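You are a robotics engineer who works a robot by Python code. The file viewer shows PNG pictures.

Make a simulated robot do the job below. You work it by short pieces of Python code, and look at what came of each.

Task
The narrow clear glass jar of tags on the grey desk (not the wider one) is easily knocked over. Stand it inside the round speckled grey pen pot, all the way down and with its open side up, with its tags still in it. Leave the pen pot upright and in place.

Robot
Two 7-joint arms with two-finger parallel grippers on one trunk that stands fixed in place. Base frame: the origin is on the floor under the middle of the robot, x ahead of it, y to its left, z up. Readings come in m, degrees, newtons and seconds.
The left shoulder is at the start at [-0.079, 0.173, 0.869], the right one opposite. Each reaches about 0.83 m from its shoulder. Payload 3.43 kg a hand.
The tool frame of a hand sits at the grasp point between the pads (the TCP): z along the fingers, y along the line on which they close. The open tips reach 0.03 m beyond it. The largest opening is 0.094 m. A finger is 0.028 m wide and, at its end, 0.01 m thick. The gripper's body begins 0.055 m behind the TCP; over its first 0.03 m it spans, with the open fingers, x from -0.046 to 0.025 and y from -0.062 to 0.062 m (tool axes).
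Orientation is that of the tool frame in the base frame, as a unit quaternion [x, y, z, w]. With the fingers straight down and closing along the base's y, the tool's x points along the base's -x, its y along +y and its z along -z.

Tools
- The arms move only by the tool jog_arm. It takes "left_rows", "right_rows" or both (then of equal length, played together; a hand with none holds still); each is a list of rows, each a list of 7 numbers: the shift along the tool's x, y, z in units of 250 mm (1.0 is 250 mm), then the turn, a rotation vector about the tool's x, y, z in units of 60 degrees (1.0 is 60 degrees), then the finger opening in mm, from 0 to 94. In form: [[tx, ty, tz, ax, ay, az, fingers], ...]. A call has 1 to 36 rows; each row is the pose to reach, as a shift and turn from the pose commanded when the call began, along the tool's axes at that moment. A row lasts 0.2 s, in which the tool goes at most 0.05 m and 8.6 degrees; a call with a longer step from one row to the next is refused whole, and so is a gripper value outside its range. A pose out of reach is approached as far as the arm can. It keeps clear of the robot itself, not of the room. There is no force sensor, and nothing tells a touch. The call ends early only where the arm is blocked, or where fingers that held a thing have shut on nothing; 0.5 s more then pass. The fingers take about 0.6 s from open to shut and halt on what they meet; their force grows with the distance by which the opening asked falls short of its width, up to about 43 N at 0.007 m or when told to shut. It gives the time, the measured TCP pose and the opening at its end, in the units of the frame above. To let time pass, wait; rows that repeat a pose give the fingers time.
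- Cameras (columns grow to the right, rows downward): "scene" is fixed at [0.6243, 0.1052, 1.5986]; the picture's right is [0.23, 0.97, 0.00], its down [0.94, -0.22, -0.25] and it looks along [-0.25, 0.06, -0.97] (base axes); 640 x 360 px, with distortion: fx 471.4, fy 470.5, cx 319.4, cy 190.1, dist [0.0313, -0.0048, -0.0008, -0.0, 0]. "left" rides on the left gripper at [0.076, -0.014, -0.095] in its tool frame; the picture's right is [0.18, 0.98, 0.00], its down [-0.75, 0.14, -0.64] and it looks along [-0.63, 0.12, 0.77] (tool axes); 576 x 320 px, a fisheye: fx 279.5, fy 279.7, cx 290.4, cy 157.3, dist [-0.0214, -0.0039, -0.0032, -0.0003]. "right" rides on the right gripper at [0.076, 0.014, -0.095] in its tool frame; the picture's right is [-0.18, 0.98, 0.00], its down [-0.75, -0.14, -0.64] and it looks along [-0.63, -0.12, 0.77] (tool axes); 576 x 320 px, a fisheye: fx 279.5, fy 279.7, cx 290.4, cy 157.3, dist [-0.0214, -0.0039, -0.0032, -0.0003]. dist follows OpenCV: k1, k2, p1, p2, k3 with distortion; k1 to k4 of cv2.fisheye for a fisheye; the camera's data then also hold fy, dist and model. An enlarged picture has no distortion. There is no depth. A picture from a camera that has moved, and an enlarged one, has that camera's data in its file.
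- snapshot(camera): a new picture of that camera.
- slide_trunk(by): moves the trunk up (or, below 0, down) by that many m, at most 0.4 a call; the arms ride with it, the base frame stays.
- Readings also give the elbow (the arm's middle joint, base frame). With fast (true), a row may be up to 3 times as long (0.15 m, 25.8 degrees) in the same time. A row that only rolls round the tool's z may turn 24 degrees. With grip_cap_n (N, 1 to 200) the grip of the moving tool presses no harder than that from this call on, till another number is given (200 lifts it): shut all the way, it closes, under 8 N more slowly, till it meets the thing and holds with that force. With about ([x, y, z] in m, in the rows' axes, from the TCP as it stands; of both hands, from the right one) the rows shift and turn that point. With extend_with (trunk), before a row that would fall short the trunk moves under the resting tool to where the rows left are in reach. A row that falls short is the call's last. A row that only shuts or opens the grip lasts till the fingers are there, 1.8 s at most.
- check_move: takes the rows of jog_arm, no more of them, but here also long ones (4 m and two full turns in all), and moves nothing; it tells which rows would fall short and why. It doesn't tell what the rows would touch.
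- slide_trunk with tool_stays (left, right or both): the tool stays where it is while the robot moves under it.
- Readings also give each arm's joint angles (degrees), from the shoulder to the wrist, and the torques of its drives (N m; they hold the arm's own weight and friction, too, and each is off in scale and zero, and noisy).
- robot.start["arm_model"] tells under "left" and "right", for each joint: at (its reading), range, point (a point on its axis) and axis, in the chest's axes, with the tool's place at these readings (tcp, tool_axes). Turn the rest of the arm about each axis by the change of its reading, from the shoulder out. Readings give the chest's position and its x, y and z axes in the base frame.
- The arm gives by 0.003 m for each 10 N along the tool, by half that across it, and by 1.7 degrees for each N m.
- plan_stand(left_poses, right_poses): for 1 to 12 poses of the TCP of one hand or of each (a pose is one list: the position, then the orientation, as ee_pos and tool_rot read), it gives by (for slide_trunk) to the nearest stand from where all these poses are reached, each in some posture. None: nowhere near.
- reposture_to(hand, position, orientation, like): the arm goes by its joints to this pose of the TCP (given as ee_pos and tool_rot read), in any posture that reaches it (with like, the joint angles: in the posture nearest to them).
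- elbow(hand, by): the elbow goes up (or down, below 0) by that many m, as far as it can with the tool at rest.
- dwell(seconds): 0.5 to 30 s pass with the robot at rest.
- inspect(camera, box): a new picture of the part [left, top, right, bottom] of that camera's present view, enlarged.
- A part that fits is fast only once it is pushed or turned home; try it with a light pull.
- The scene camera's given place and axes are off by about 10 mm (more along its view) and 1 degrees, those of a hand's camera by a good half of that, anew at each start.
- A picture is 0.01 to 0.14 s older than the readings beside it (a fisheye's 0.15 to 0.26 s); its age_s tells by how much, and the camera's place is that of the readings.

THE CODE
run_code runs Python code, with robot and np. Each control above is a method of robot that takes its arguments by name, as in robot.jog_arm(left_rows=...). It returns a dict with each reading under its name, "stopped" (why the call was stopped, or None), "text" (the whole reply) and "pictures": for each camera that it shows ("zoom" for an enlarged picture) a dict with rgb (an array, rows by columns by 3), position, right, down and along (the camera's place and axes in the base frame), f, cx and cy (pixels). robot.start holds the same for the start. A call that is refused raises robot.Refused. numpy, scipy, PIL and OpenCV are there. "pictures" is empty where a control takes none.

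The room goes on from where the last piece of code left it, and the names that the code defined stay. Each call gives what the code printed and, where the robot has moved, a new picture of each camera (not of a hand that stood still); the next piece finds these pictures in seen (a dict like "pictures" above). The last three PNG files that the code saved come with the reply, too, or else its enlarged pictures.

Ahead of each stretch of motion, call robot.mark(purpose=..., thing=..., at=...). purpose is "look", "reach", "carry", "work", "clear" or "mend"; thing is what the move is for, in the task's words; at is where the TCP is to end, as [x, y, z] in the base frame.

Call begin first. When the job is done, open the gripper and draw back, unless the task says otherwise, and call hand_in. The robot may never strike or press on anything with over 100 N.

Request:
begin()

```text
The code runs in /workdir/runs/start0.
clock: 0.0
left_ee_pos: [0.312, 0.2973, 1.0476]
left_tool_rot: [-0.001, 1.0, 0.0, 0.0]
left_grip_width: 0.0939
left_joint angles: [-2.1, 2.2, 5.9, 64.9, -21.9, 102.5, -0.8]
left_joint torques: [-3.27, -10.37, 2.02, -6.0, 0.1, 0.01, 0.07]
left_elbow: [0.0313, 0.2767, 1.1576]
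right_ee_pos: [0.4184, -0.0986, 0.9914]
right_tool_rot: [0.0, 1.0, -0.001, 0.0]
right_grip_width: 0.0939
right_joint angles: [-26.0, 30.3, 2.2, 45.0, -24.7, 102.2, 20.0]
right_joint torques: [-6.54, -9.54, 1.78, -5.46, 0.03, -0.03, -0.11]
right_elbow: [0.1474, -0.1822, 1.1031]
trunk travel left (down, up): [-0.144, 0.191]
chest position: [-0.1091, 0.0005, 0.8743]
chest axes: [[0.9795, 0.0004, -0.2012], [-0.0004, 1.0, 0.0], [0.2012, 0.0001, 0.9795]]
at 0 s; pictures: scene, right, left
```

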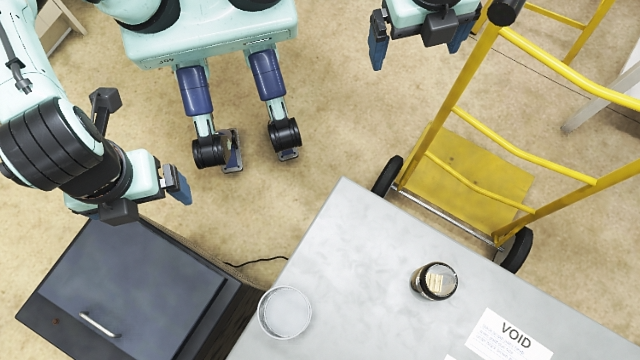

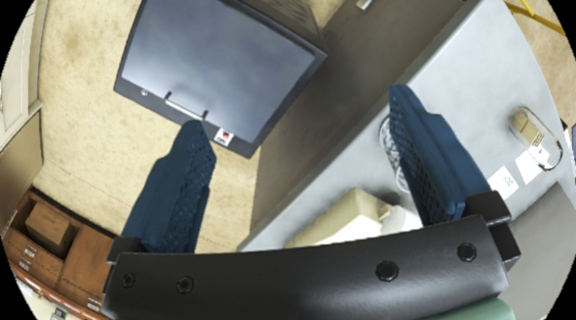

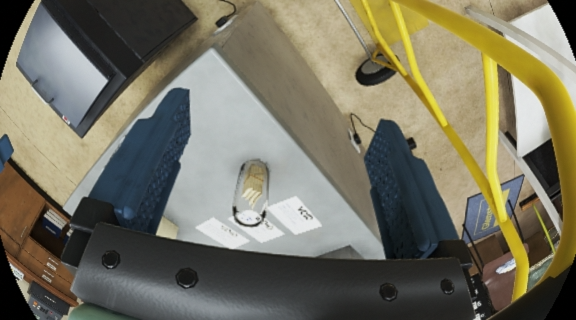

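```python
import pprint
s=robot.start
print(s.keys())
for k,v in s['pictures'].items():
    print(k,{a:b for a,b in v.items() if a!='rgb'})
pprint.pprint(s['arm_model'])
r1=robot.inspect(camera='scene',box=[390,240,480,320])
r2=robot.inspect(camera='scene',box=[235,270,335,355])
r3=robot.inspect(camera='left',box=[200,140,310,250])
```

```text
dict_keys(['stopped', 'text', 'clock', 'left_ee_pos', 'left_tool_rot', 'left_grip_width', 'left_joint angles', 'left_joint torques', 'left_elbow', 'right_ee_pos', 'right_tool_rot', 'right_grip_width', 'right_joint angles', 'right_joint torques', 'right_elbow', 'trunk travel left (down, up)', 'chest position', 'chest axes', 'pictures', 'arm_model'])
scene {'position': array([0.6243, 0.1052, 1.5986]), 'right': array([0.2267, 0.974 , 0.    ]), 'down': array([ 0.9423, -0.2194, -0.2527]), 'along': array([-0.2462,  0.0573, -0.9675]), 'f': 471.4, 'cx': 319.4, 'cy': 190.1, 'fy': 470.5, 'dist': array([ 0.0313, -0.0048, -0.0008, -0.    ,  0.    ]), 'model': 'radial', 'age_s': 0.061}
right {'position': array([ 0.341 , -0.0847,  1.087 ]), 'right': array([0.1834, 0.983 , 0.0014]), 'down': array([ 0.7538, -0.1416,  0.6417]), 'along': array([ 0.6311, -0.1167, -0.7669]), 'f': 279.5, 'cx': 290.4, 'cy': 157.3, 'fy': 279.7, 'dist': array([-0.0214, -0.0039, -0.0032, -0.0003]), 'model': 'fisheye', 'age_s': 0.243}
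left {'position': array([0.2356, 0.2802, 1.1439]), 'right': array([-1.863e-01,  9.825e-01, -2.000e-04]), 'down': array([0.7528, 0.1429, 0.6426]), 'along': array([ 0.6314,  0.1196, -0.7662]), 'f': 279.5, 'cx': 290.4, 'cy': 157.3, 'fy': 279.7, 'dist': array([-0.0214, -0.0039, -0.0032, -0.0003]), 'model': 'fisheye', 'age_s': 0.151}
{'left': {'at': [-2.12, 2.2, 5.95, 64.95, -21.92, 102.52, -0.75],
          'axis': [[0.0, 0.3429, 0.9394],
                   [0.037, 0.9387, -0.3427],
                   [-0.0384, -0.3413, -0.9392],
                   [0.1404, 0.9287, -0.3432],
                   [-0.9125, -0.0132, -0.4088],
                   [-0.0132, 0.9999, -0.0027],
                   [-0.2012, 0.0, 0.9796]],
          'point': [[0.03, 0.1192, -0.1485],
                    [0.03, 0.1734, 0.0],
                    [0.0337, 0.2065, 0.0908],
                    [0.0775, 0.2783, 0.3032],
                    [0.1508, 0.2927, 0.3722],
                    [0.3354, 0.2954, 0.4549],
                    [0.3495, 0.2954, 0.3863]],
          'range': [[-129.0, 129.0],
                    [-84.0, 118.0],
                    [-147.0, 147.0],
                    [2.0, 147.0],
                    [-164.0, 164.0],
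                    [-115.0, 115.0],
                    [-172.0, 172.0]],
          'slides': [False, False, False, False, False, False, False],
          'tcp': [0.3767, 0.2954, 0.2541],
          'tool_axes': [[-0.9796, -0.0004, -0.2012],
                        [-0.0003, 1.0, -0.0001],
                        [0.2012, 0.0, -0.9796]]},
 'right': {'at': [-25.95, 30.31, 2.23, 45.03, -24.74, 102.16, 19.97],
           'axis': [[0.0, 0.3429, -0.9394],
                    [-0.4377, 0.8446, 0.3083],
                    [0.4538, -0.0885, 0.8867],
                    [-0.4676, 0.8234, 0.3215],
                    [0.8574, 0.3339, 0.3916],
                    [-0.3347, 0.9398, -0.0688],
                    [0.2017, 0.0002, -0.9795]],
           'point': [[0.03, -0.1192, -0.1485],
                     [0.03, -0.1734, 0.0],
                     [0.0739, -0.182, 0.0858],
                     [0.2032, -0.1821, 0.2741],
                     [0.2773, -0.1666, 0.342],
                     [0.4508, -0.099, 0.4212],
                     [0.4649, -0.099, 0.3527]],
           'range': [[-129.0, 129.0],
                     [-84.0, 118.0],
                     [-147.0, 147.0],
                     [2.0, 147.0],
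                     [-164.0, 164.0],
                     [-115.0, 115.0],
                     [-172.0, 172.0]],
           'slides': [False, False, False, False, False, False, False],
           'tcp': [0.4921, -0.099, 0.2204],
           'tool_axes': [[-0.9795, -0.0001, -0.2017],
                         [-0.0001, 1.0, 0.0001],
                         [0.2017, 0.0002, -0.9795]]}}
at 0 s; pictures: 002_zoom.png, 003_zoom.png, 004_zoom.png
```

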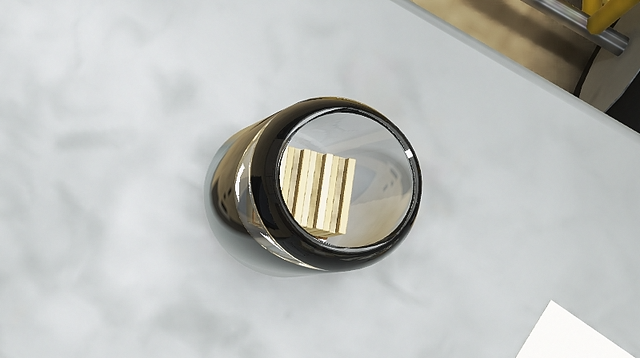

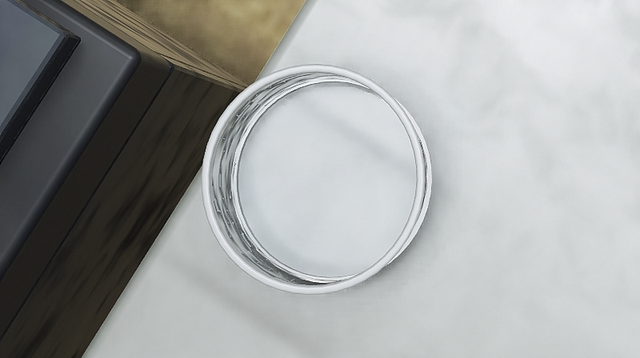

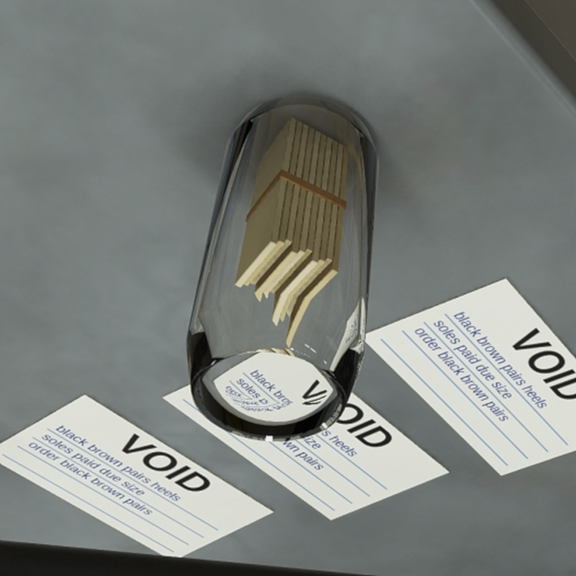

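```python
r1=robot.inspect(camera='right',box=[270,90,470,260])
r2=robot.inspect(camera='right',box=[440,70,576,300])
r3=robot.inspect(camera='left',box=[80,150,400,290])
```

```text
at 0 s; pictures: 005_zoom.png, 006_zoom.png, 007_zoom.png
```

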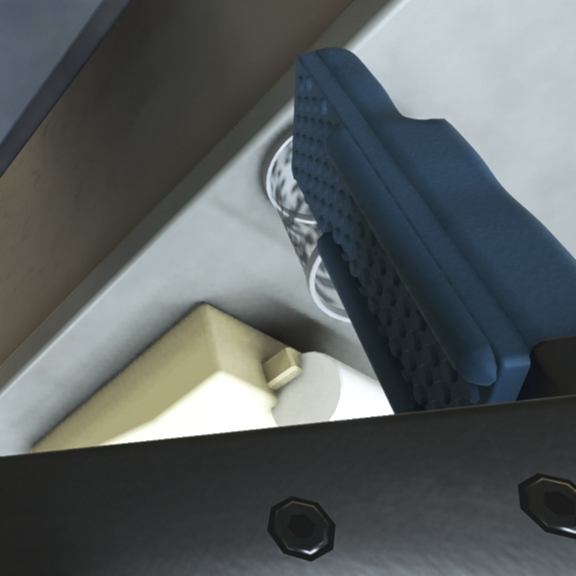

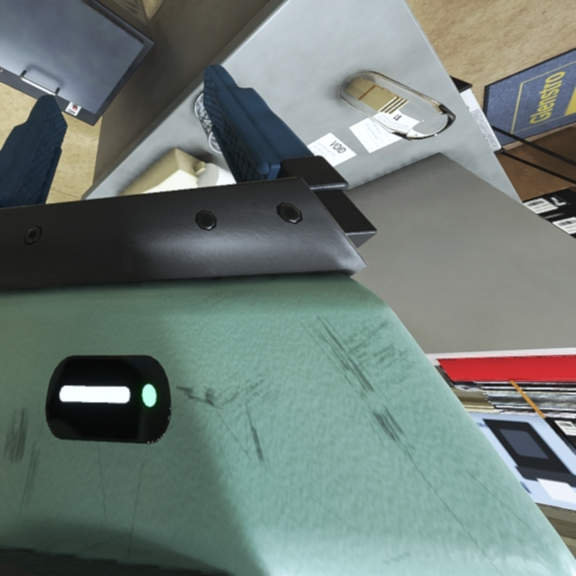

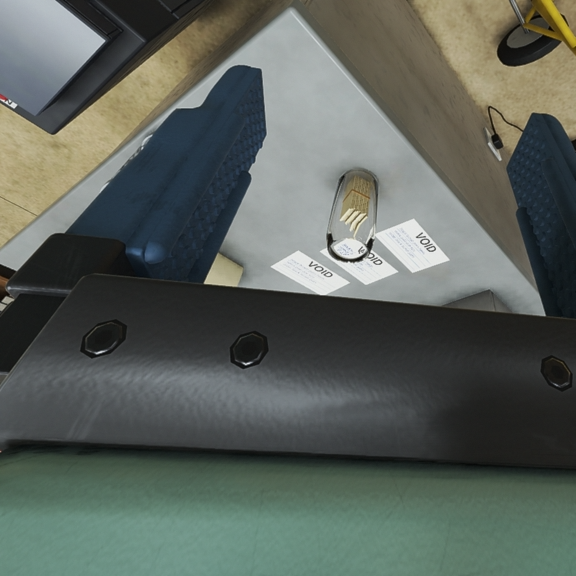

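```python
from PIL import Image, ImageDraw
import cv2
from scipy.spatial.transform import Rotation as R
def ray(p,u,v):
    if p.get('model')=='fisheye':
        K=np.array([[p['f'],0,p['cx']],[0,p['fy'],p['cy']],[0,0,1]])
        x,y=cv2.fisheye.undistortPoints(np.array([[[u,v]]],float),K,np.array(p['dist'],float))[0,0]
    elif p.get('model')=='radial':
        K=np.array([[p['f'],0,p['cx']],[0,p['fy'],p['cy']],[0,0,1]])
        x,y=cv2.undistortPoints(np.array([[[u,v]]],float),K,np.array(p['dist'],float))[0,0]
    else:
        x=(u-p['cx'])/p['f'];y=(v-p['cy'])/p.get('fy',p['f'])
    d=x*np.array(p['right'])+y*np.array(p['down'])+np.array(p['along'])
    return np.array(p['position']),d/np.linalg.norm(d)
def proj(p,X):
    X=np.atleast_2d(X)-np.array(p['position'])
    c=np.stack([X@np.array(p['right']),X@np.array(p['down']),X@np.array(p['along'])],1)
    K=np.array([[p['f'],0,p['cx']],[0,p.get('fy',p['f']),p['cy']],[0,0,1]])
    if p.get('model')=='fisheye':
        return cv2.fisheye.projectPoints(c[None],np.zeros(3),np.zeros(3),K,np.array(p['dist'],float))[0][0]
    if p.get('model')=='radial':
        return cv2.projectPoints(c,np.zeros(3),np.zeros(3),K,np.array(p['dist'],float))[0][:,0]
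    return (c[:,:2]/c[:,2:])*[K[0,0],K[1,1]]+[p['cx'],p['cy']]
def tri(rays):
    A=np.zeros((3,3));b=np.zeros(3)
    for o,d in rays:
        M=np.eye(3)-np.outer(d,d);A+=M;b+=M@o
    X=np.linalg.solve(A,b)
    return X,[np.linalg.norm(np.cross(X-o,d)) for o,d in rays]
def onz(p,u,v,z):
    o,d=ray(p,u,v);return o+d*(z-o[2])/d[2]
def zoom(cam,box):
    return robot.inspect(camera=cam,box=box)['pictures']['zoom']
zsj=zoom('scene',[390,240,480,320]); zsp=zoom('scene',[235,270,335,355]); zlj=zoom('left',[200,140,310,250])
zrj=zoom('right',[495,95,575,180]); zrp=zoom('right',[350,105,440,205]); zlp=zoom('left',[85,115,175,205])
print({a:b for a,b in zsj.items() if a!='rgb'})
print(tri([ray(zsj,348,179),ray(zlj,268,394)]))
P0=s['pictures']
print(tri([ray(P0['scene'],343,177),ray(P0['left'],213,46)]))
```

```text
{'position': array([0.6243, 0.1052, 1.5986]), 'right': array([0.2267, 0.974 , 0.    ]), 'down': array([ 0.9423, -0.2194, -0.2527]), 'along': array([-0.2462,  0.0573, -0.9675]), 'f': 2111.2, 'cx': -196.0, 'cy': -223.3, 'age_s': 0.061}
(array([0.61669312, 0.28927697, 0.86210094]), [np.float64(0.00900524868819419), np.float64(0.009005248688194252)])
(array([0.38299111, 0.19611435, 0.73248094]), [np.float64(0.011789628899777305), np.float64(0.011789628899777247)])
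at 0 s; pictures: 011_zoom.png, 012_zoom.png, 013_zoom.png
```

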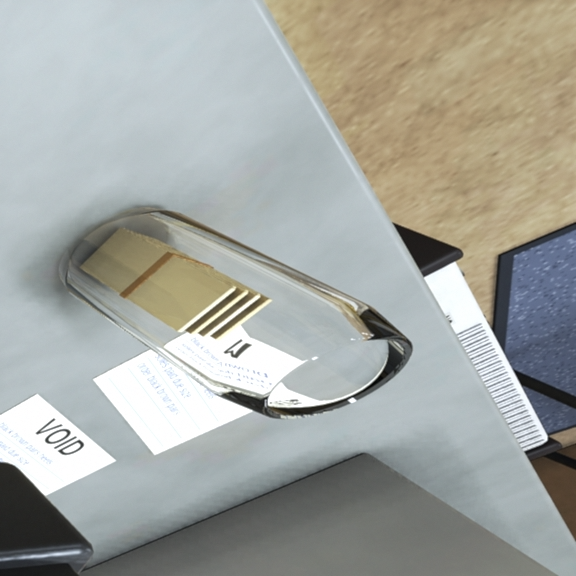

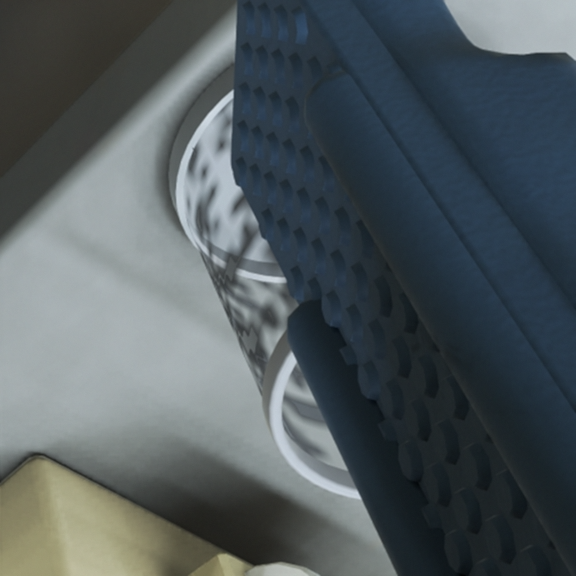

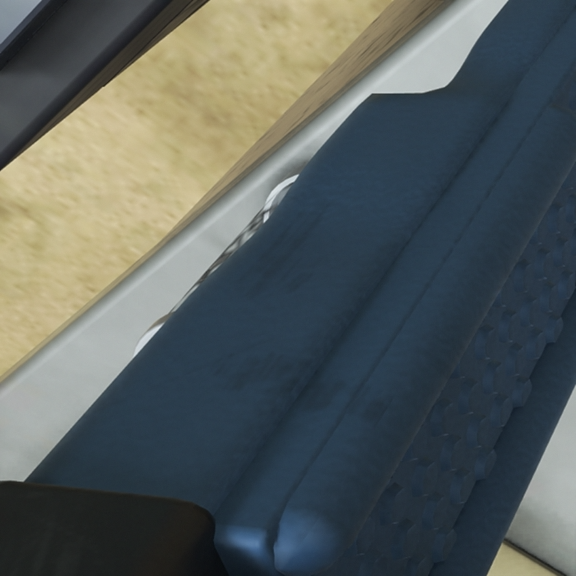

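```python
np.set_printoptions(precision=4,suppress=True)
print('rim LR',tri([ray(zrj,335,372),ray(zlj,268,394)]))
print('rim SR',tri([ray(zrj,335,372),ray(zsj,348,179)]))
# paper corners
print('paperA c1 LR',tri([ray(zrj,37,394),ray(zlj,83,395)]))
print('paperA c2 LR',tri([ray(zrj,115,460),ray(zlj,273,512)]))
print('paperB c1 LR',tri([ray(zrj,93,379),ray(zlj,162,397)]))
print('paperB c2 LR',tri([ray(zrj,154,454),ray(zlj,331,519)]))
print({a:b for a,b in zsp.items() if a!='rgb'})
zs2=zoom('scene',[430,290,570,360])
zl2=zoom('left',[180,180,340,260])
zr2=zoom('right',[470,130,570,210])
```

```text
rim LR (array([0.5928, 0.2806, 0.8752]), [np.float64(0.0011148510815821703), np.float64(0.0011148510815823587)])
rim SR (array([0.6141, 0.3031, 0.8582]), [np.float64(0.005478519615622833), np.float64(0.005478519615622941)])
paperA c1 LR (array([0.6457, 0.2145, 0.8328]), [np.float64(0.011097473535531234), np.float64(0.011097473535531246)])
paperA c2 LR (array([0.7168, 0.2889, 0.8292]), [np.float64(0.008971078068930622), np.float64(0.008971078068930417)])
paperB c1 LR (array([0.6414, 0.2422, 0.8319]), [np.float64(0.01194724217817559), np.float64(0.011947242178175834)])
paperB c2 LR (array([0.7175, 0.3122, 0.8282]), [np.float64(0.009662958585912478), np.float64(0.009662958585912623)])
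{'position': array([0.6243, 0.1052, 1.5986]), 'right': array([0.2267, 0.974 , 0.    ]), 'down': array([ 0.9423, -0.2194, -0.2527]), 'along': array([-0.2462,  0.0573, -0.9675]), 'f': 1992.6, 'cx': 465.1, 'cy': -338.0, 'age_s': 0.061}
at 0 s; pictures: 014_zoom.png, 015_zoom.png, 016_zoom.png
```

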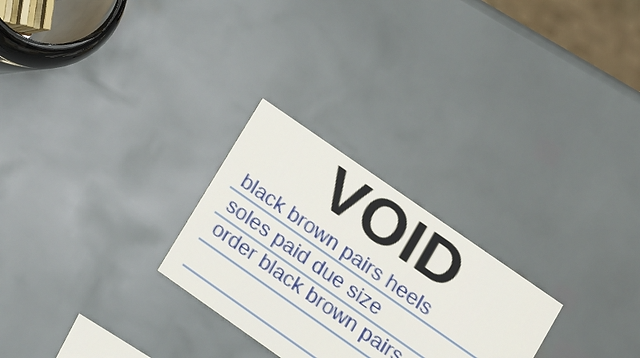

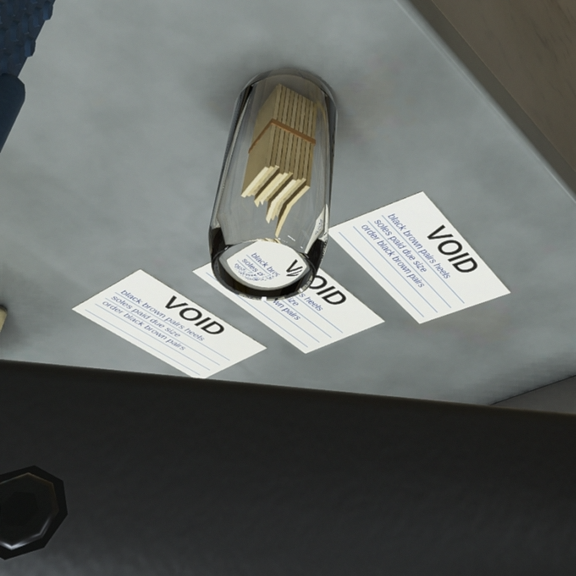

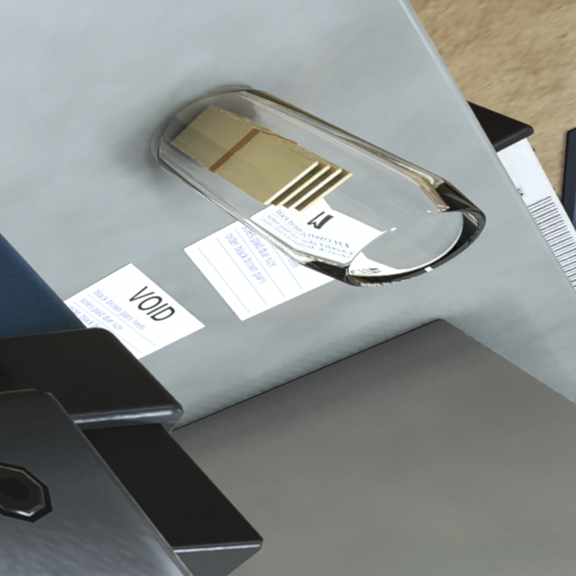

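```python
print('B TR',tri([ray(zr2,205,326),ray(zl2,385,321)]))
print('C BL',tri([ray(zr2,184,249),ray(zl2,328,231)]))
print('C BR',tri([ray(zr2,242,320),ray(zl2,420,323)]))
print('C BL SL',tri([ray(zs2,158,270),ray(zl2,328,231)]))
print('C BL SR',tri([ray(zs2,158,270),ray(zr2,184,249)]))
print('C TL SL',tri([ray(zs2,263,98),ray(zl2,423,191)]))
print('C TR SL',tri([ray(zs2,563,305),ray(zl2,510,297)]))
print('B TL SR',tri([ray(zs2,79,313),ray(zr2,130,263)]))
zs3=zoom('scene',[0,190,300,360])
zl3=zoom('left',[10,0,240,150])
zr3=zoom('right',[100,0,340,170])
```

```text
B TR (array([0.7947, 0.3726, 0.7606]), [np.float64(0.0019316985772701743), np.float64(0.0019316985772703129)])
C BL (array([0.7038, 0.3189, 0.7587]), [np.float64(0.0009370218924205516), np.float64(0.0009370218924202914)])
C BR (array([0.7919, 0.3977, 0.7609]), [np.float64(0.0018881695928487493), np.float64(0.0018881695928486466)])
C BL SL (array([0.73  , 0.3288, 0.7392]), [np.float64(0.008302212726647008), np.float64(0.008302212726647034)])
C BL SR (array([0.7288, 0.3402, 0.7395]), [np.float64(0.003939297976096867), np.float64(0.003939297976096886)])
C TL SL (array([0.6798, 0.3861, 0.7378]), [np.float64(0.009194222348370865), np.float64(0.00919422234837099)])
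C TR SL (array([0.7768, 0.4708, 0.7414]), [np.float64(0.008443848528277734), np.float64(0.00844384852827766)])
B TL SR (array([0.7373, 0.3066, 0.739 ]), [np.float64(0.0033428663484701866), np.float64(0.003342866348470101)])
at 0 s; pictures: 017_zoom.png, 018_zoom.png, 019_zoom.png
```

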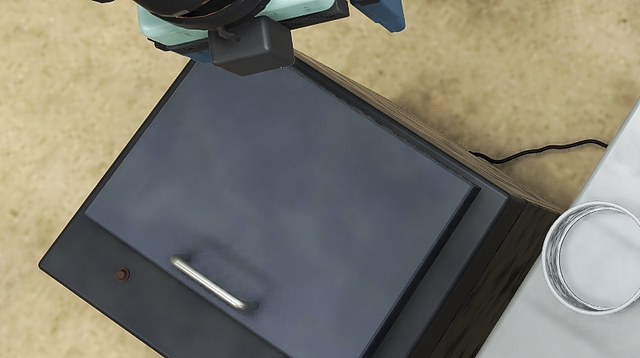

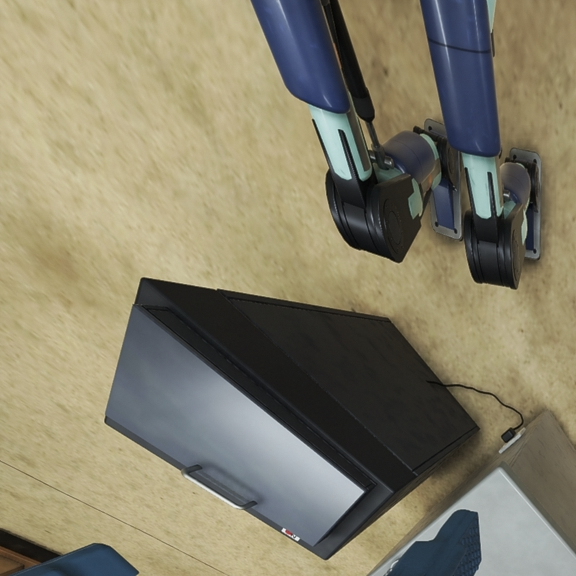

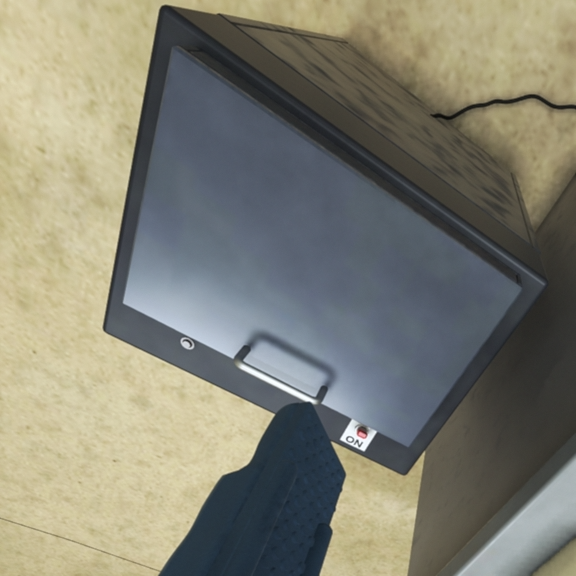

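```python
zs4=zoom('scene',[355,10,490,86])
zs5=zoom('scene',[120,150,220,230])
zs6=zoom('scene',[300,150,400,220])
for nm,z in (('left',zs4),('right',zs5)):
    p=np.array(s[nm+'_ee_pos']);Rm=R.from_quat(s[nm+'_tool_rot']).as_matrix()
    for sy in(-1,1):
        print(nm,sy,proj(z,p+Rm@[0,sy*0.047,0.03]),proj(z,p+Rm@[0,sy*0.057,0.03]))
```

```text
left -1 [[ 78.0202 231.2943]] [[ 44.6724 238.3719]]
left 1 [[388.6034 165.3775]] [[421.3402 158.4296]]
right -1 [[ 44.9195 250.5094]] [[ 12.5321 257.6606]]
right 1 [[346.5113 183.9173]] [[378.2955 176.8993]]
at 0 s; pictures: 020_zoom.png, 021_zoom.png, 022_zoom.png
```

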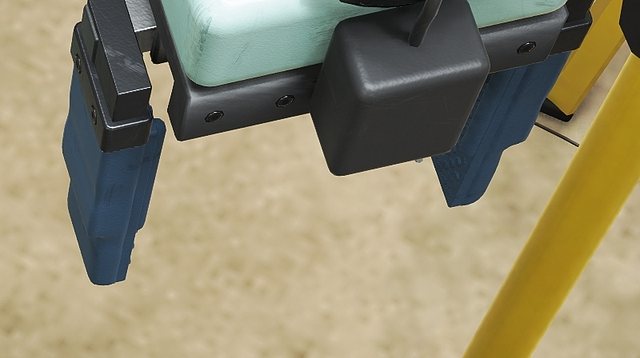

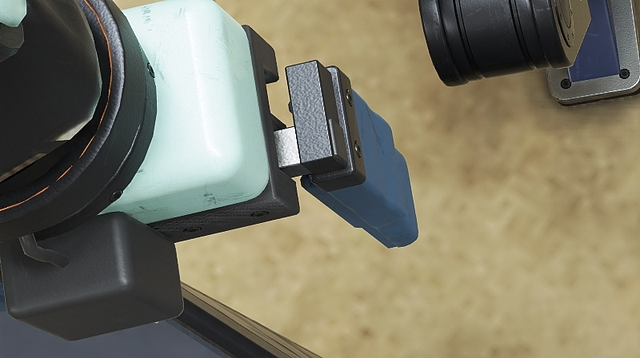

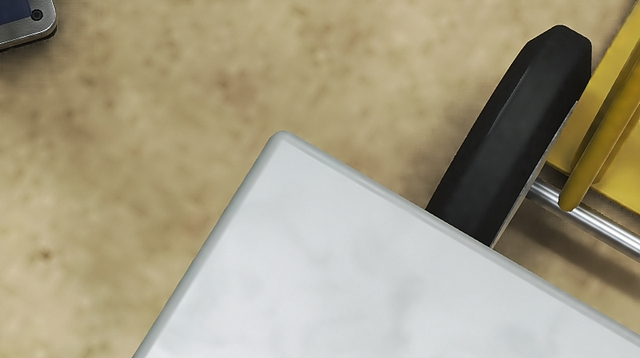

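```python
from scipy.optimize import least_squares
def corr(p,c):
    q=dict(p);Rm=R.from_rotvec(c[3:]).as_matrix()
    q['position']=np.array(p['position'])+c[:3]
    for k in('right','down','along'):q[k]=Rm@np.array(p[k])
    return q
def toolpt(nm,v,st=s):
    return np.array(st[nm+'_ee_pos'])+R.from_quat(st[nm+'_tool_rot']).as_matrix()@np.array(v)
S,L,Rr=0,1,2
obs={
'BTR':[(Rr,zr2,205,326),(L,zl2,385,321)],
'CBL':[(Rr,zr2,184,249),(L,zl2,328,231),(S,zs2,158,270)],
'CBR':[(Rr,zr2,242,320),(L,zl2,420,323)],
'CTL':[(S,zs2,263,98),(L,zl2,423,191)],
'CTR':[(S,zs2,563,305),(L,zl2,510,297)],
'BTL':[(S,zs2,79,313),(Rr,zr2,130,263)],
'corner':[(S,zs6,282,136),(L,zl3,503,466)],
'rim':[(Rr,zrj,335,372),(L,zlj,268,394),(S,zsj,348,179)],
'lid1':[(S,zs3,480,187),(Rr,zr3,522,287),(L,zl3,365,490)],
'lid2':[(S,zs3,85,213),(Rr,zr3,123,302)],
'b2':[(S,zs3,39,265),(Rr,zr3,104,330)],
'lock':[(S,zs3,122,274),(Rr,zr3,187,343)],
}
known=[(S,zs4,107,284,toolpt('left',[-0.005,-0.052,0.03])),(S,zs4,463,205,toolpt('left',[-0.005,0.052,0.03])),(S,zs5,402,245,toolpt('right',[-0.005,0.052,0.03]))]
names=list(obs)
X0=np.array([tri([ray(*o[1:]) for o in obs[n]])[0] for n in names])
def res(x):
    C=x[:18].reshape(3,6);X=x[18:].reshape(-1,3);r=[]
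    r+=list(C[0,:3]/[0.007,0.007,0.012])+list(C[0,3:]/0.012)
    for i in(1,2): r+=list(C[i,:3]/0.004)+list(C[i,3:]/0.007)
    for n,P in zip(names,X):
        for ci,p,u,v in obs[n]:
            o,d=ray(corr(p,C[ci]),u,v); r+=list(np.cross(P-o,d)/(0.002 if n in('rim','corner','lid1','b2') else 0.0007))
    for ci,p,u,v,P in known:
        o,d=ray(corr(p,C[ci]),u,v); r+=list(np.cross(P-o,d)/0.002)
    r+=list((X[:6,2]-X[:6,2].mean())/0.0005)+[(X[6,2]-X[:6,2].mean())/0.002]
    return np.array(r)
sol=least_squares(res,np.r_[np.zeros(18),X0.ravel()])
C=sol.x[:18].reshape(3,6);print(C,sol.cost)
for n,P in zip(names,sol.x[18:].reshape(-1,3)):print(n,P)
```

```text
[[-0.0109 -0.0038 -0.006  -0.0099  0.0099 -0.0034]
 [ 0.0004  0.0003 -0.0025  0.0013 -0.0001  0.0021]
 [ 0.002   0.0007  0.0014 -0.0087  0.0087 -0.0046]] 15.793184843281797
BTR [0.8045 0.3762 0.7498]
CBL [0.7104 0.3204 0.7498]
CBR [0.802  0.4019 0.7499]
CTL [0.6609 0.3757 0.7498]
CTR [0.7563 0.4584 0.7502]
BTL [0.7181 0.287  0.7499]
corner [0.3737 0.1931 0.749 ]
rim [0.5998 0.2834 0.8678]
lid1 [ 0.4973 -0.0734  0.6493]
lid2 [ 0.4391 -0.4241  0.6648]
b2 [ 0.4701 -0.4934  0.6245]
lock [ 0.4969 -0.4153  0.6288]
at 0 s; pictures: none, as the robot has not moved
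```

```python
csp=corr(zsp,C[0]);crp=corr(zrp,C[2]);clp=corr(zlp,C[1]);csj=corr(zsj,C[0]);clj=corr(zlj,C[1]);crj=corr(zrj,C[2])
def fitcirc(ob,x0,zfix=None):
    def f(x):
        z=x[2] if zfix is None else zfix
        return [np.linalg.norm(onz(p,u,v,z)[:2]-x[:2])-x[3] for p,pts in ob for u,v in pts]+[(x[2]-z)]
    r=least_squares(f,x0);return r.x,np.abs(r.fun).max()
top=[(csp,[(202,175),(313,65),(425,178),(314,293),(235,100),(235,258)]),(crp,[(268,420),(282,457),(318,486),(358,498),(277,378)])]
print('pot top',fitcirc(top,[0.6,0.03,0.85,0.045]))
bot=[(csp,[(433,180),(332,77),(231,180),(332,283)]),(crp,[(176,195),(195,135),(232,92),(197,252),(240,276),(283,281)])]
print('pot bot',fitcirc(bot,[0.6,0.03,0.76,0.045]))
def overlay(p,circs,scale=1):
    im=Image.fromarray(p['rgb']).convert('RGB');d=ImageDraw.Draw(im)
    t=np.linspace(0,2*np.pi,48)
    for c in circs:
        P=np.stack([c[0]+c[3]*np.cos(t),c[1]+c[3]*np.sin(t),c[2]+0*t],1)
        for u,v in proj(p,P): d.ellipse([u-1,v-1,u+1,v+1],fill=(255,0,0))
    return im
def montage(ims,fn):
    W=sum(i.width for i in ims);H=max(i.height for i in ims);m=Image.new('RGB',(W,H));x=0
    for i in ims:m.paste(i,(x,0));x+=i.width
    m.save(fn)
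pt=fitcirc(top,[0.6,0.03,0.85,0.045])[0]
cs=[pt,[pt[0],pt[1],0.75,pt[3]]]
montage([overlay(p,cs) for p in(csp,crp,clp)],'a.png')
cs=[[0.5998,0.2834,0.868,0.025],[0.5998,0.2834,0.85,0.029],[0.5998,0.2834,0.76,0.029]]
montage([overlay(p,cs) for p in(csj,crj,clj)],'b.png')
```

```text
pot top (array([0.5916, 0.0408, 0.8481, 0.0403]), np.float64(0.001147639911815733))
pot bot (array([0.5914, 0.0408, 0.7621, 0.0406]), np.float64(0.000993956197908992))
at 0 s; pictures: a.png, b.png
```

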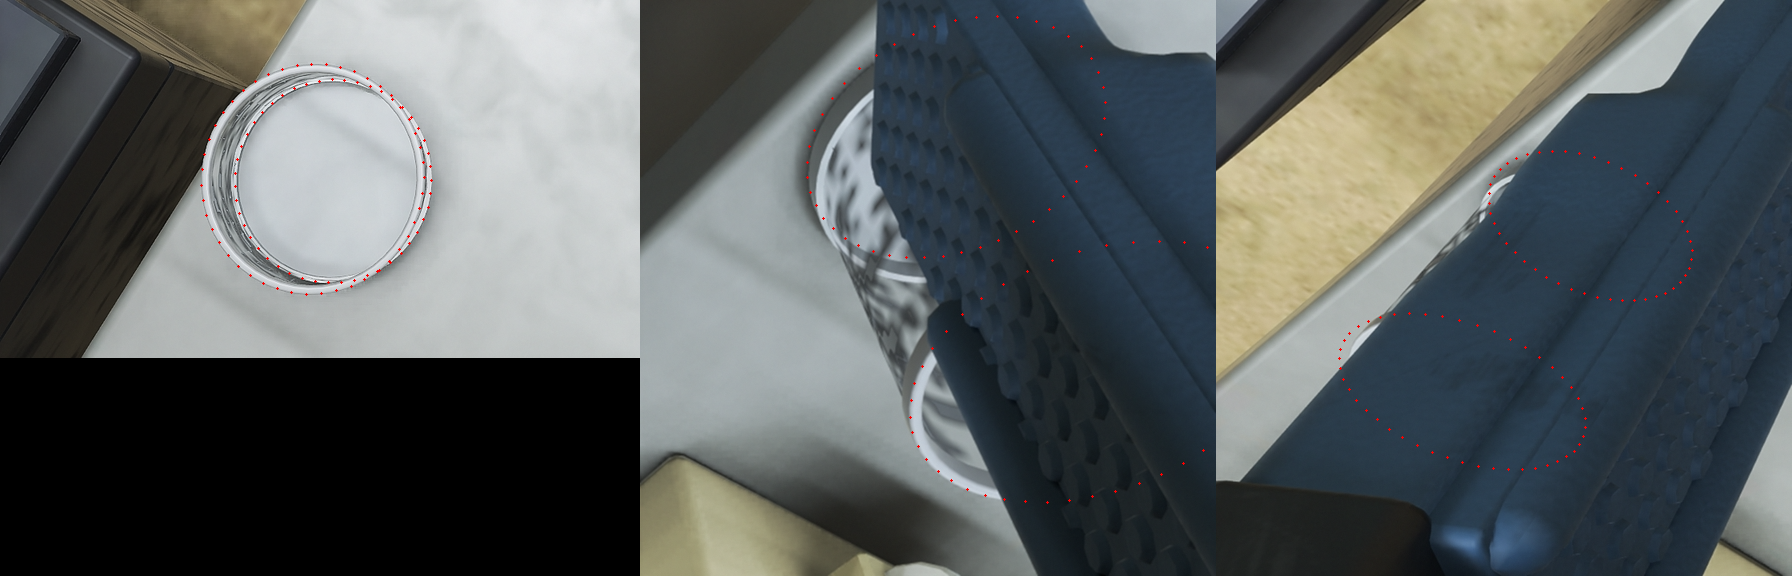

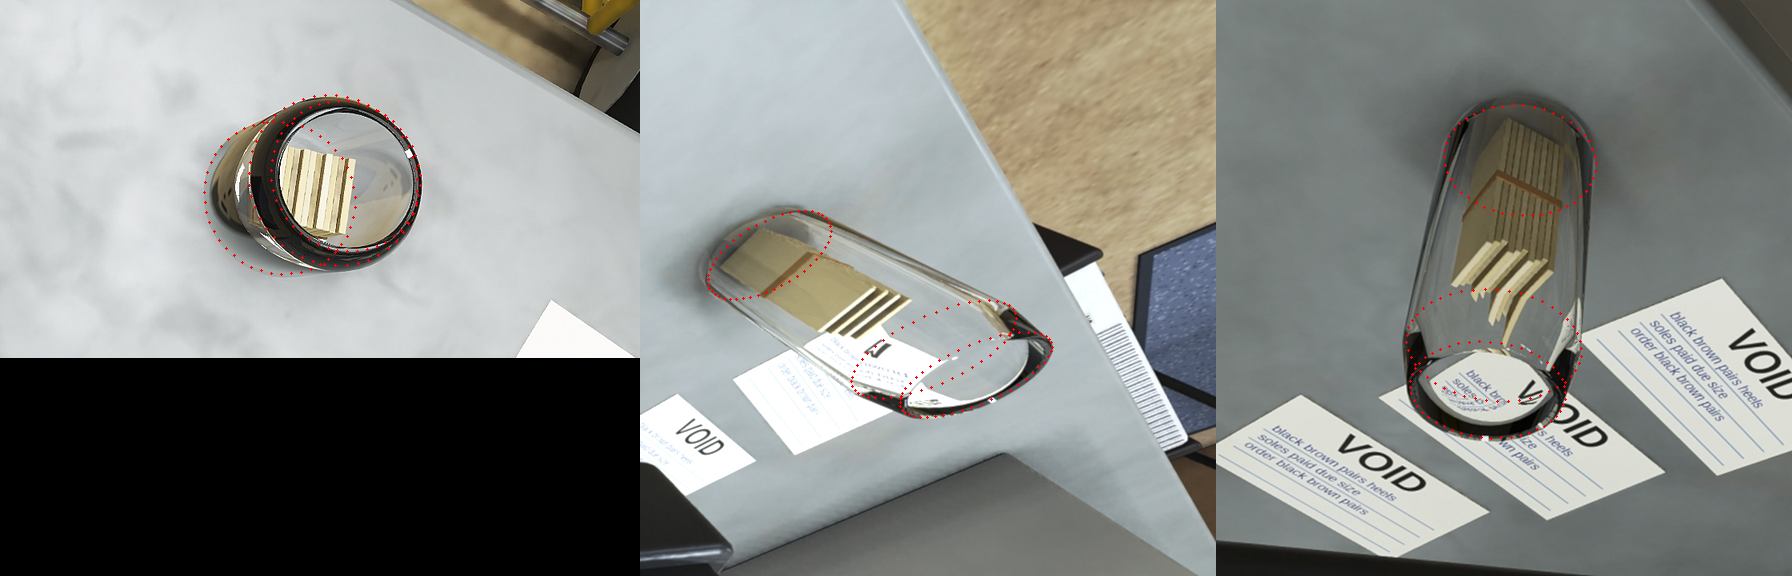

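```python
def ori(tilt,yaw):
    # fingers down, tilted forward by tilt, heading yaw
    return R.from_euler('z',yaw,degrees=True)*R.from_euler('y',-tilt,degrees=True)*R.from_quat([0,1,0,0])
print(ori(30,0).as_matrix())
for t in (0,10,20,30,40,50,60):
    ps=[[0.6,0.283,0.875]+list(ori(t,0).as_quat()),[0.6,0.283,0.99]+list(ori(t,0).as_quat()),[0.592,0.041,0.99]+list(ori(t,-10).as_quat()),[0.592,0.041,0.875]+list(ori(t,-10).as_quat())]
    print(t,robot.plan_stand(left_poses=[[float(a) for a in p] for p in ps])['text'])
zs7=zoom('scene',[400,0,640,140])
zl4=zoom('left',[380,0,576,200])
```

```text
[[-0.866  0.     0.5  ]
 [ 0.     1.     0.   ]
 [-0.5    0.    -0.866]]
0 by: None
10 by: None
20 by: None
30 by: None
40 by: 0.1
50 by: 0.1
60 by: 0.1
at 0 s; pictures: scene, 030_zoom.png, 031_zoom.png
```

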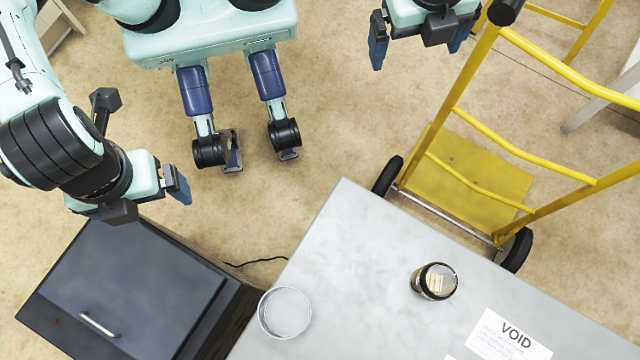

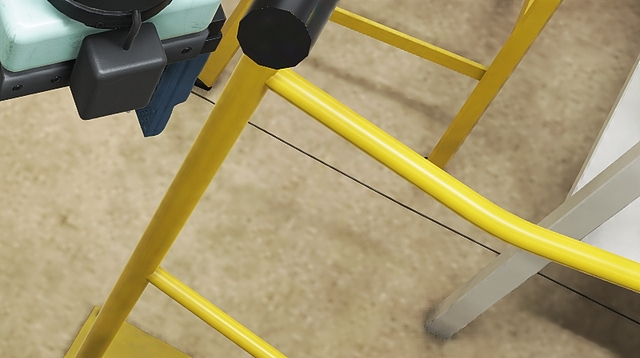

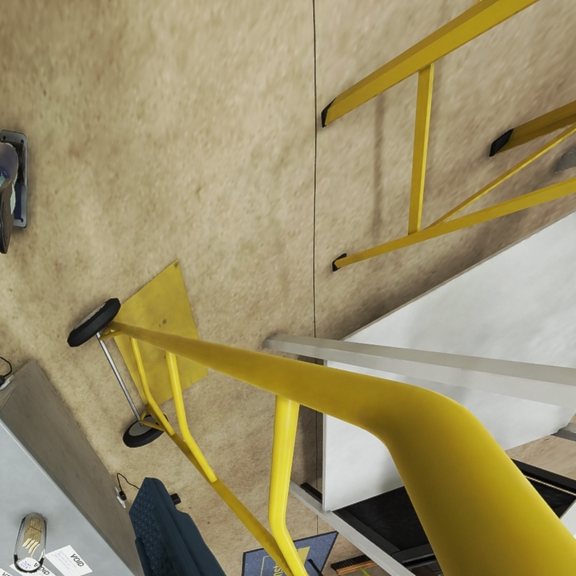

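```python
print(tri([ray(corr(zs7,C[0]),262,75),ray(corr(zl4,C[1]),288,382)]))
print(tri([ray(corr(zs7,C[0]),142,270),ray(corr(zl4,C[1]),170,343)]))
print(zs7['f'],ray(corr(zs7,C[0]),275,37))
zl5=zoom('left',[440,120,576,320])
zr5=zoom('right',[476,0,576,120])
zs8=zoom('scene',[460,0,560,56])
```

```text
(array([0.2447, 0.469 , 0.9254]), [np.float64(0.0011274136638328635), np.float64(0.001127413663832825)])
(array([0.2429, 0.4667, 0.6424]), [np.float64(0.00019315470419153434), np.float64(0.0001931547041915901)])
1208.4 (array([0.6134, 0.1014, 1.5926]), array([-0.4548,  0.4456, -0.7711]))
at 0 s; pictures: 033_zoom.png, 034_zoom.png, 035_zoom.png
```

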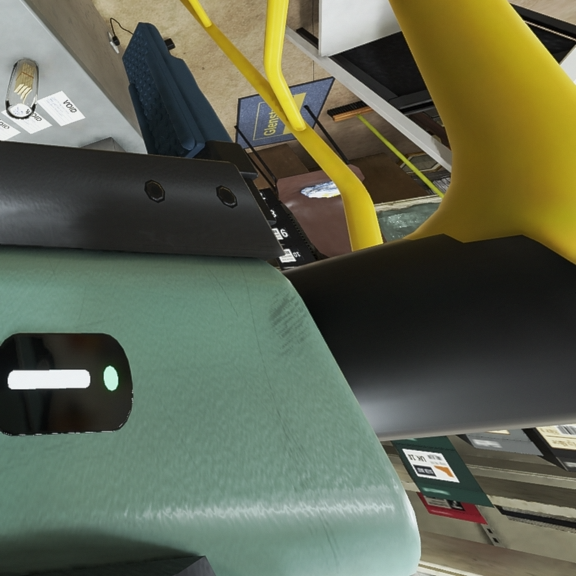

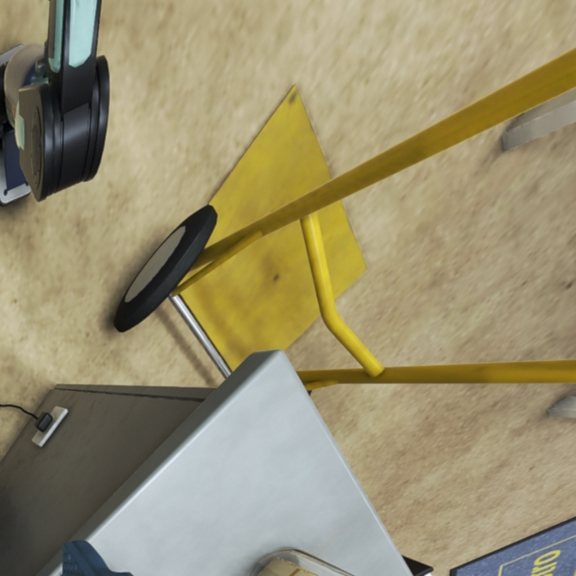

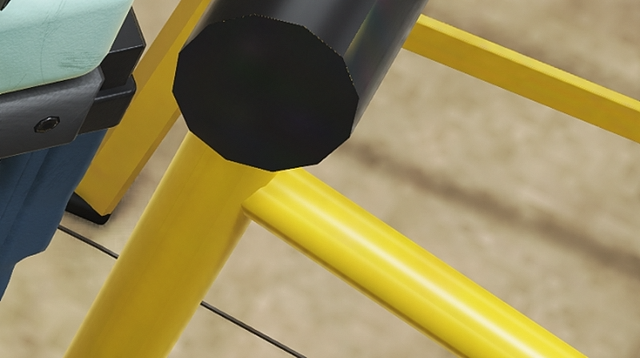

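```python
c5=corr(zl5,C[1]);c8=corr(zs8,C[0])
def plane(p,a,b):
    o,d1=ray(p,*a);_,d2=ray(p,*b);n=np.cross(d1,d2);return o,n/np.linalg.norm(n)
o,n1=plane(c5,(285,269),(440,235));o,n2=plane(c5,(378,445),(575,422))
n=(n1+n2);n/=np.linalg.norm(n)
os_,ds=ray(c8,266,93)
t=((o-os_)@n)/(ds@n);G=os_+t*ds;print('grip end',G,'radius',(G-o)@n1,(G-o)@n2,'dir',np.cross(n1,n2)/np.linalg.norm(np.cross(n1,n2)))
print('radius from scene',90/c8['f']*((G-os_)@c8['along']))
AM=s['arm_model']
def fk(nm,q,st=s):
    m=AM[nm];T=np.eye(4);pts=[];Ts=[]
    for a,p,q0,qi in zip(m['axis'],m['point'],m['at'],q):
        a=np.array(a)/np.linalg.norm(a);p=np.array(p)
        pts.append((T@np.r_[p,1])[:3])
        M=np.eye(4);M[:3,:3]=R.from_rotvec(a*np.radians(qi-q0)).as_matrix();M[:3,3]=p-M[:3,:3]@p
        T=T@M
    pts.append((T@np.r_[m['tcp'],1])[:3])
    Cm=np.array(st['chest axes']).T;cp=np.array(st['chest position'])
    return np.array(pts)@Cm.T+cp, Cm@T[:3,:3]@np.array(m['tool_axes']).T
for nm in('left','right'):print(fk(nm,s[nm+'_joint angles']))
def rows_to(p0,R0,poses,grips):
    out=[]
    for (p,Rk),g in zip(poses,grips):
        out.append([float(a) for a in np.r_[R0.inv().apply(np.array(p)-p0)/0.25,(R0.inv()*Rk).as_rotvec(degrees=True)/60,g]])
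    return out
p0=np.array(s['left_ee_pos']);R0=R.from_quat(s['left_tool_rot'])
for t in (30,40,45,50,55,60):
    poses=[([0.40,0.23,1.02],ori(10,0)),([0.54,0.27,0.95],ori(t,5)),([0.6,0.283,0.875],ori(t,5)),([0.6,0.283,0.99],ori(t,5)),([0.592,0.041,0.99],ori(t,-10)),([0.592,0.041,0.875],ori(t,-10))]
    print(t,robot.check_move(left_rows=rows_to(p0,R0,poses,[94]*6))['text'])
```

```text
grip end [0.3492 0.3601 1.1441] radius 0.016847400745038044 -0.016847400745037953 dir [ 0.5299 -0.8396  0.1196]
radius from scene 0.015297310007659017
(array([[-0.1096,  0.1197,  0.7228],
       [-0.0798,  0.1739,  0.8683],
       [-0.0579,  0.207 ,  0.9565],
       [ 0.0277,  0.2789,  1.1557],
       [ 0.1133,  0.2935,  1.2085],
       [ 0.3108,  0.2965,  1.2525],
       [ 0.3108,  0.2965,  1.1825],
       [ 0.311 ,  0.2965,  1.0475]]), array([[-1.    , -0.0012,  0.0007],
       [-0.0013,  1.    , -0.0001],
       [-0.0007, -0.0002, -1.    ]]))
(array([[-0.1095, -0.1187,  0.7228],
       [-0.0796, -0.1729,  0.8683],
       [-0.0194, -0.1814,  0.9435],
       [ 0.1451, -0.1814,  1.102 ],
       [ 0.2313, -0.1659,  1.1537],
       [ 0.4171, -0.0982,  1.1965],
       [ 0.4171, -0.0981,  1.1266],
       [ 0.4171, -0.0981,  0.9915]]), array([[-1.    , -0.0002,  0.0004],
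       [-0.0002,  1.    ,  0.0007],
       [-0.0004,  0.0006, -1.    ]]))
30 left hand would fall short: row 4, 5, 6 (row 4: the arm is stretched; short by 0.077 m and 0.0 degrees; another posture of the arm reaches the last pose; with extend_with the robot looks for a place from which the rows are in reach)
40 every row is in reach
45 every row is in reach
50 every row is in reach
55 every row is in reach
60 every row is in reach
at 0 s; pictures: scene
```

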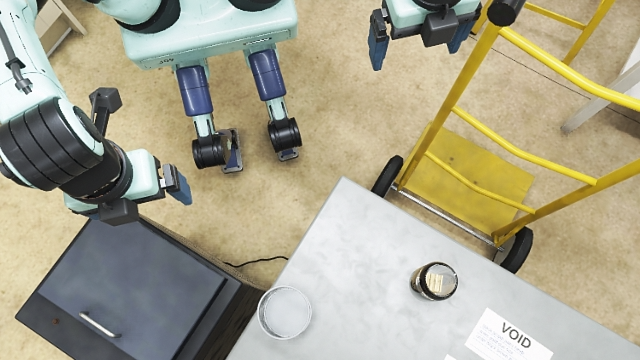

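```python
zf1=zoom('left',[90,75,220,245]);zf2=zoom('left',[350,105,470,270])
def rect_pad(z,y,st=s):
    xs=np.linspace(0.03,-0.03,480);zs=np.linspace(-0.035,0.045,640)
    Z,X=np.meshgrid(zs,xs)
    P=np.stack([X.ravel(),np.full(X.size,y),Z.ravel()],1)
    W=np.array(st['left_ee_pos'])+R.from_quat(st['left_tool_rot']).apply(P)
    uv=proj(z,W).reshape(480,640,2).astype(np.float32)
    im=cv2.remap(z['rgb'],uv[...,0],uv[...,1],cv2.INTER_LINEAR)
    im=Image.fromarray((255*(im/255.)**0.6).astype(np.uint8));d=ImageDraw.Draw(im)
    for x in(-0.014,0,0.014):
        v=(0.03-x)/0.06*479;d.line([0,v,640,v],fill=(255,0,0))
    for zz in(0,0.01,0.02,0.03):
        u=(zz+0.035)/0.08*639;d.line([u,0,u,480],fill=(255,0,0))
    return im
montage([rect_pad(zf1,-0.047),rect_pad(zf2,0.047)],'a.png')
montage([Image.fromarray(zf1['rgb']),Image.fromarray(zf2['rgb'])],'b.png')
```

```text
at 0 s; pictures: a.png, b.png
```

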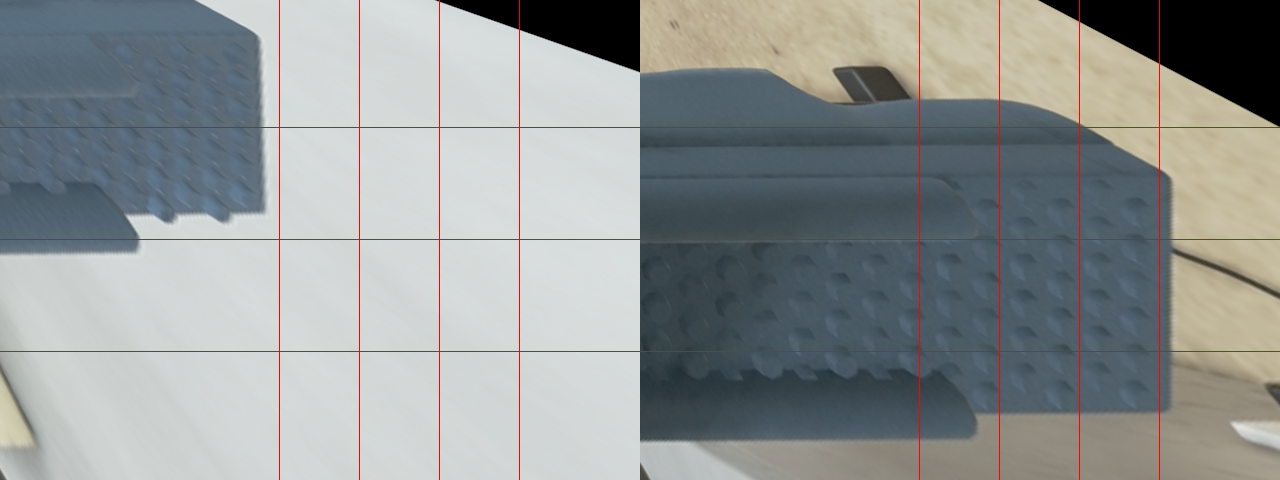

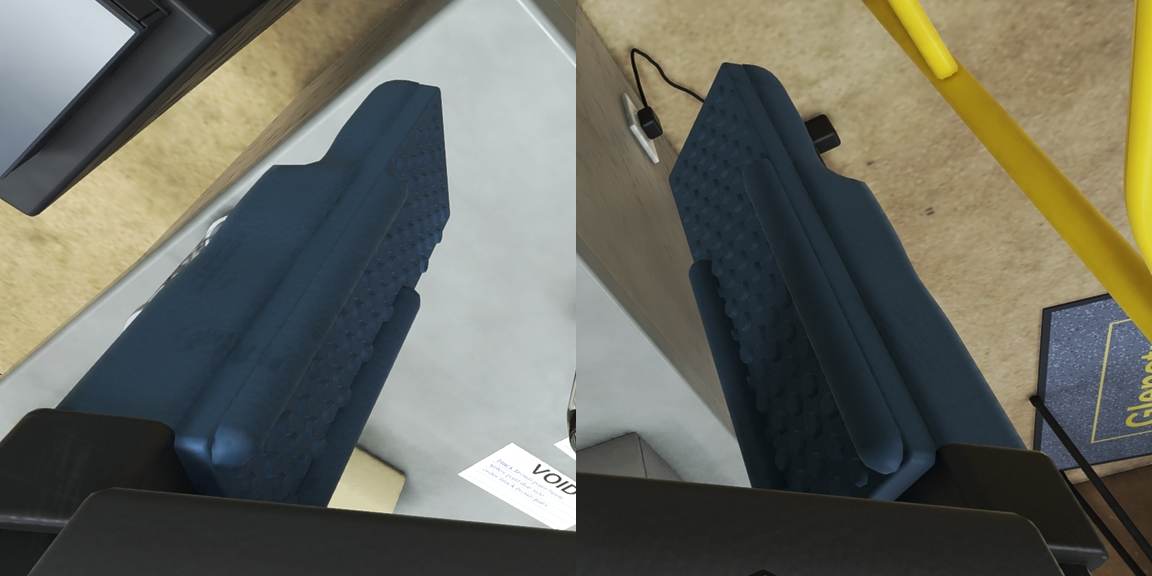

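```python
za=zoom('right',[525,130,570,175]);zb=zoom('left',[225,185,275,235]);zc=zoom('scene',[250,282,320,344])
zg=zoom('left',[90,230,470,310])
montage([Image.fromarray(z['rgb']) for z in(za,zb)],'a.png')
montage([Image.fromarray(zc['rgb']).resize((1280,716),Image.LANCZOS),Image.fromarray(zg['rgb'])],'b.png')
Image.fromarray(P0['left']['rgb']).resize((1728,960),Image.LANCZOS).save('c.png')
```

```text
at 0 s; pictures: a.png, b.png, c.png
```

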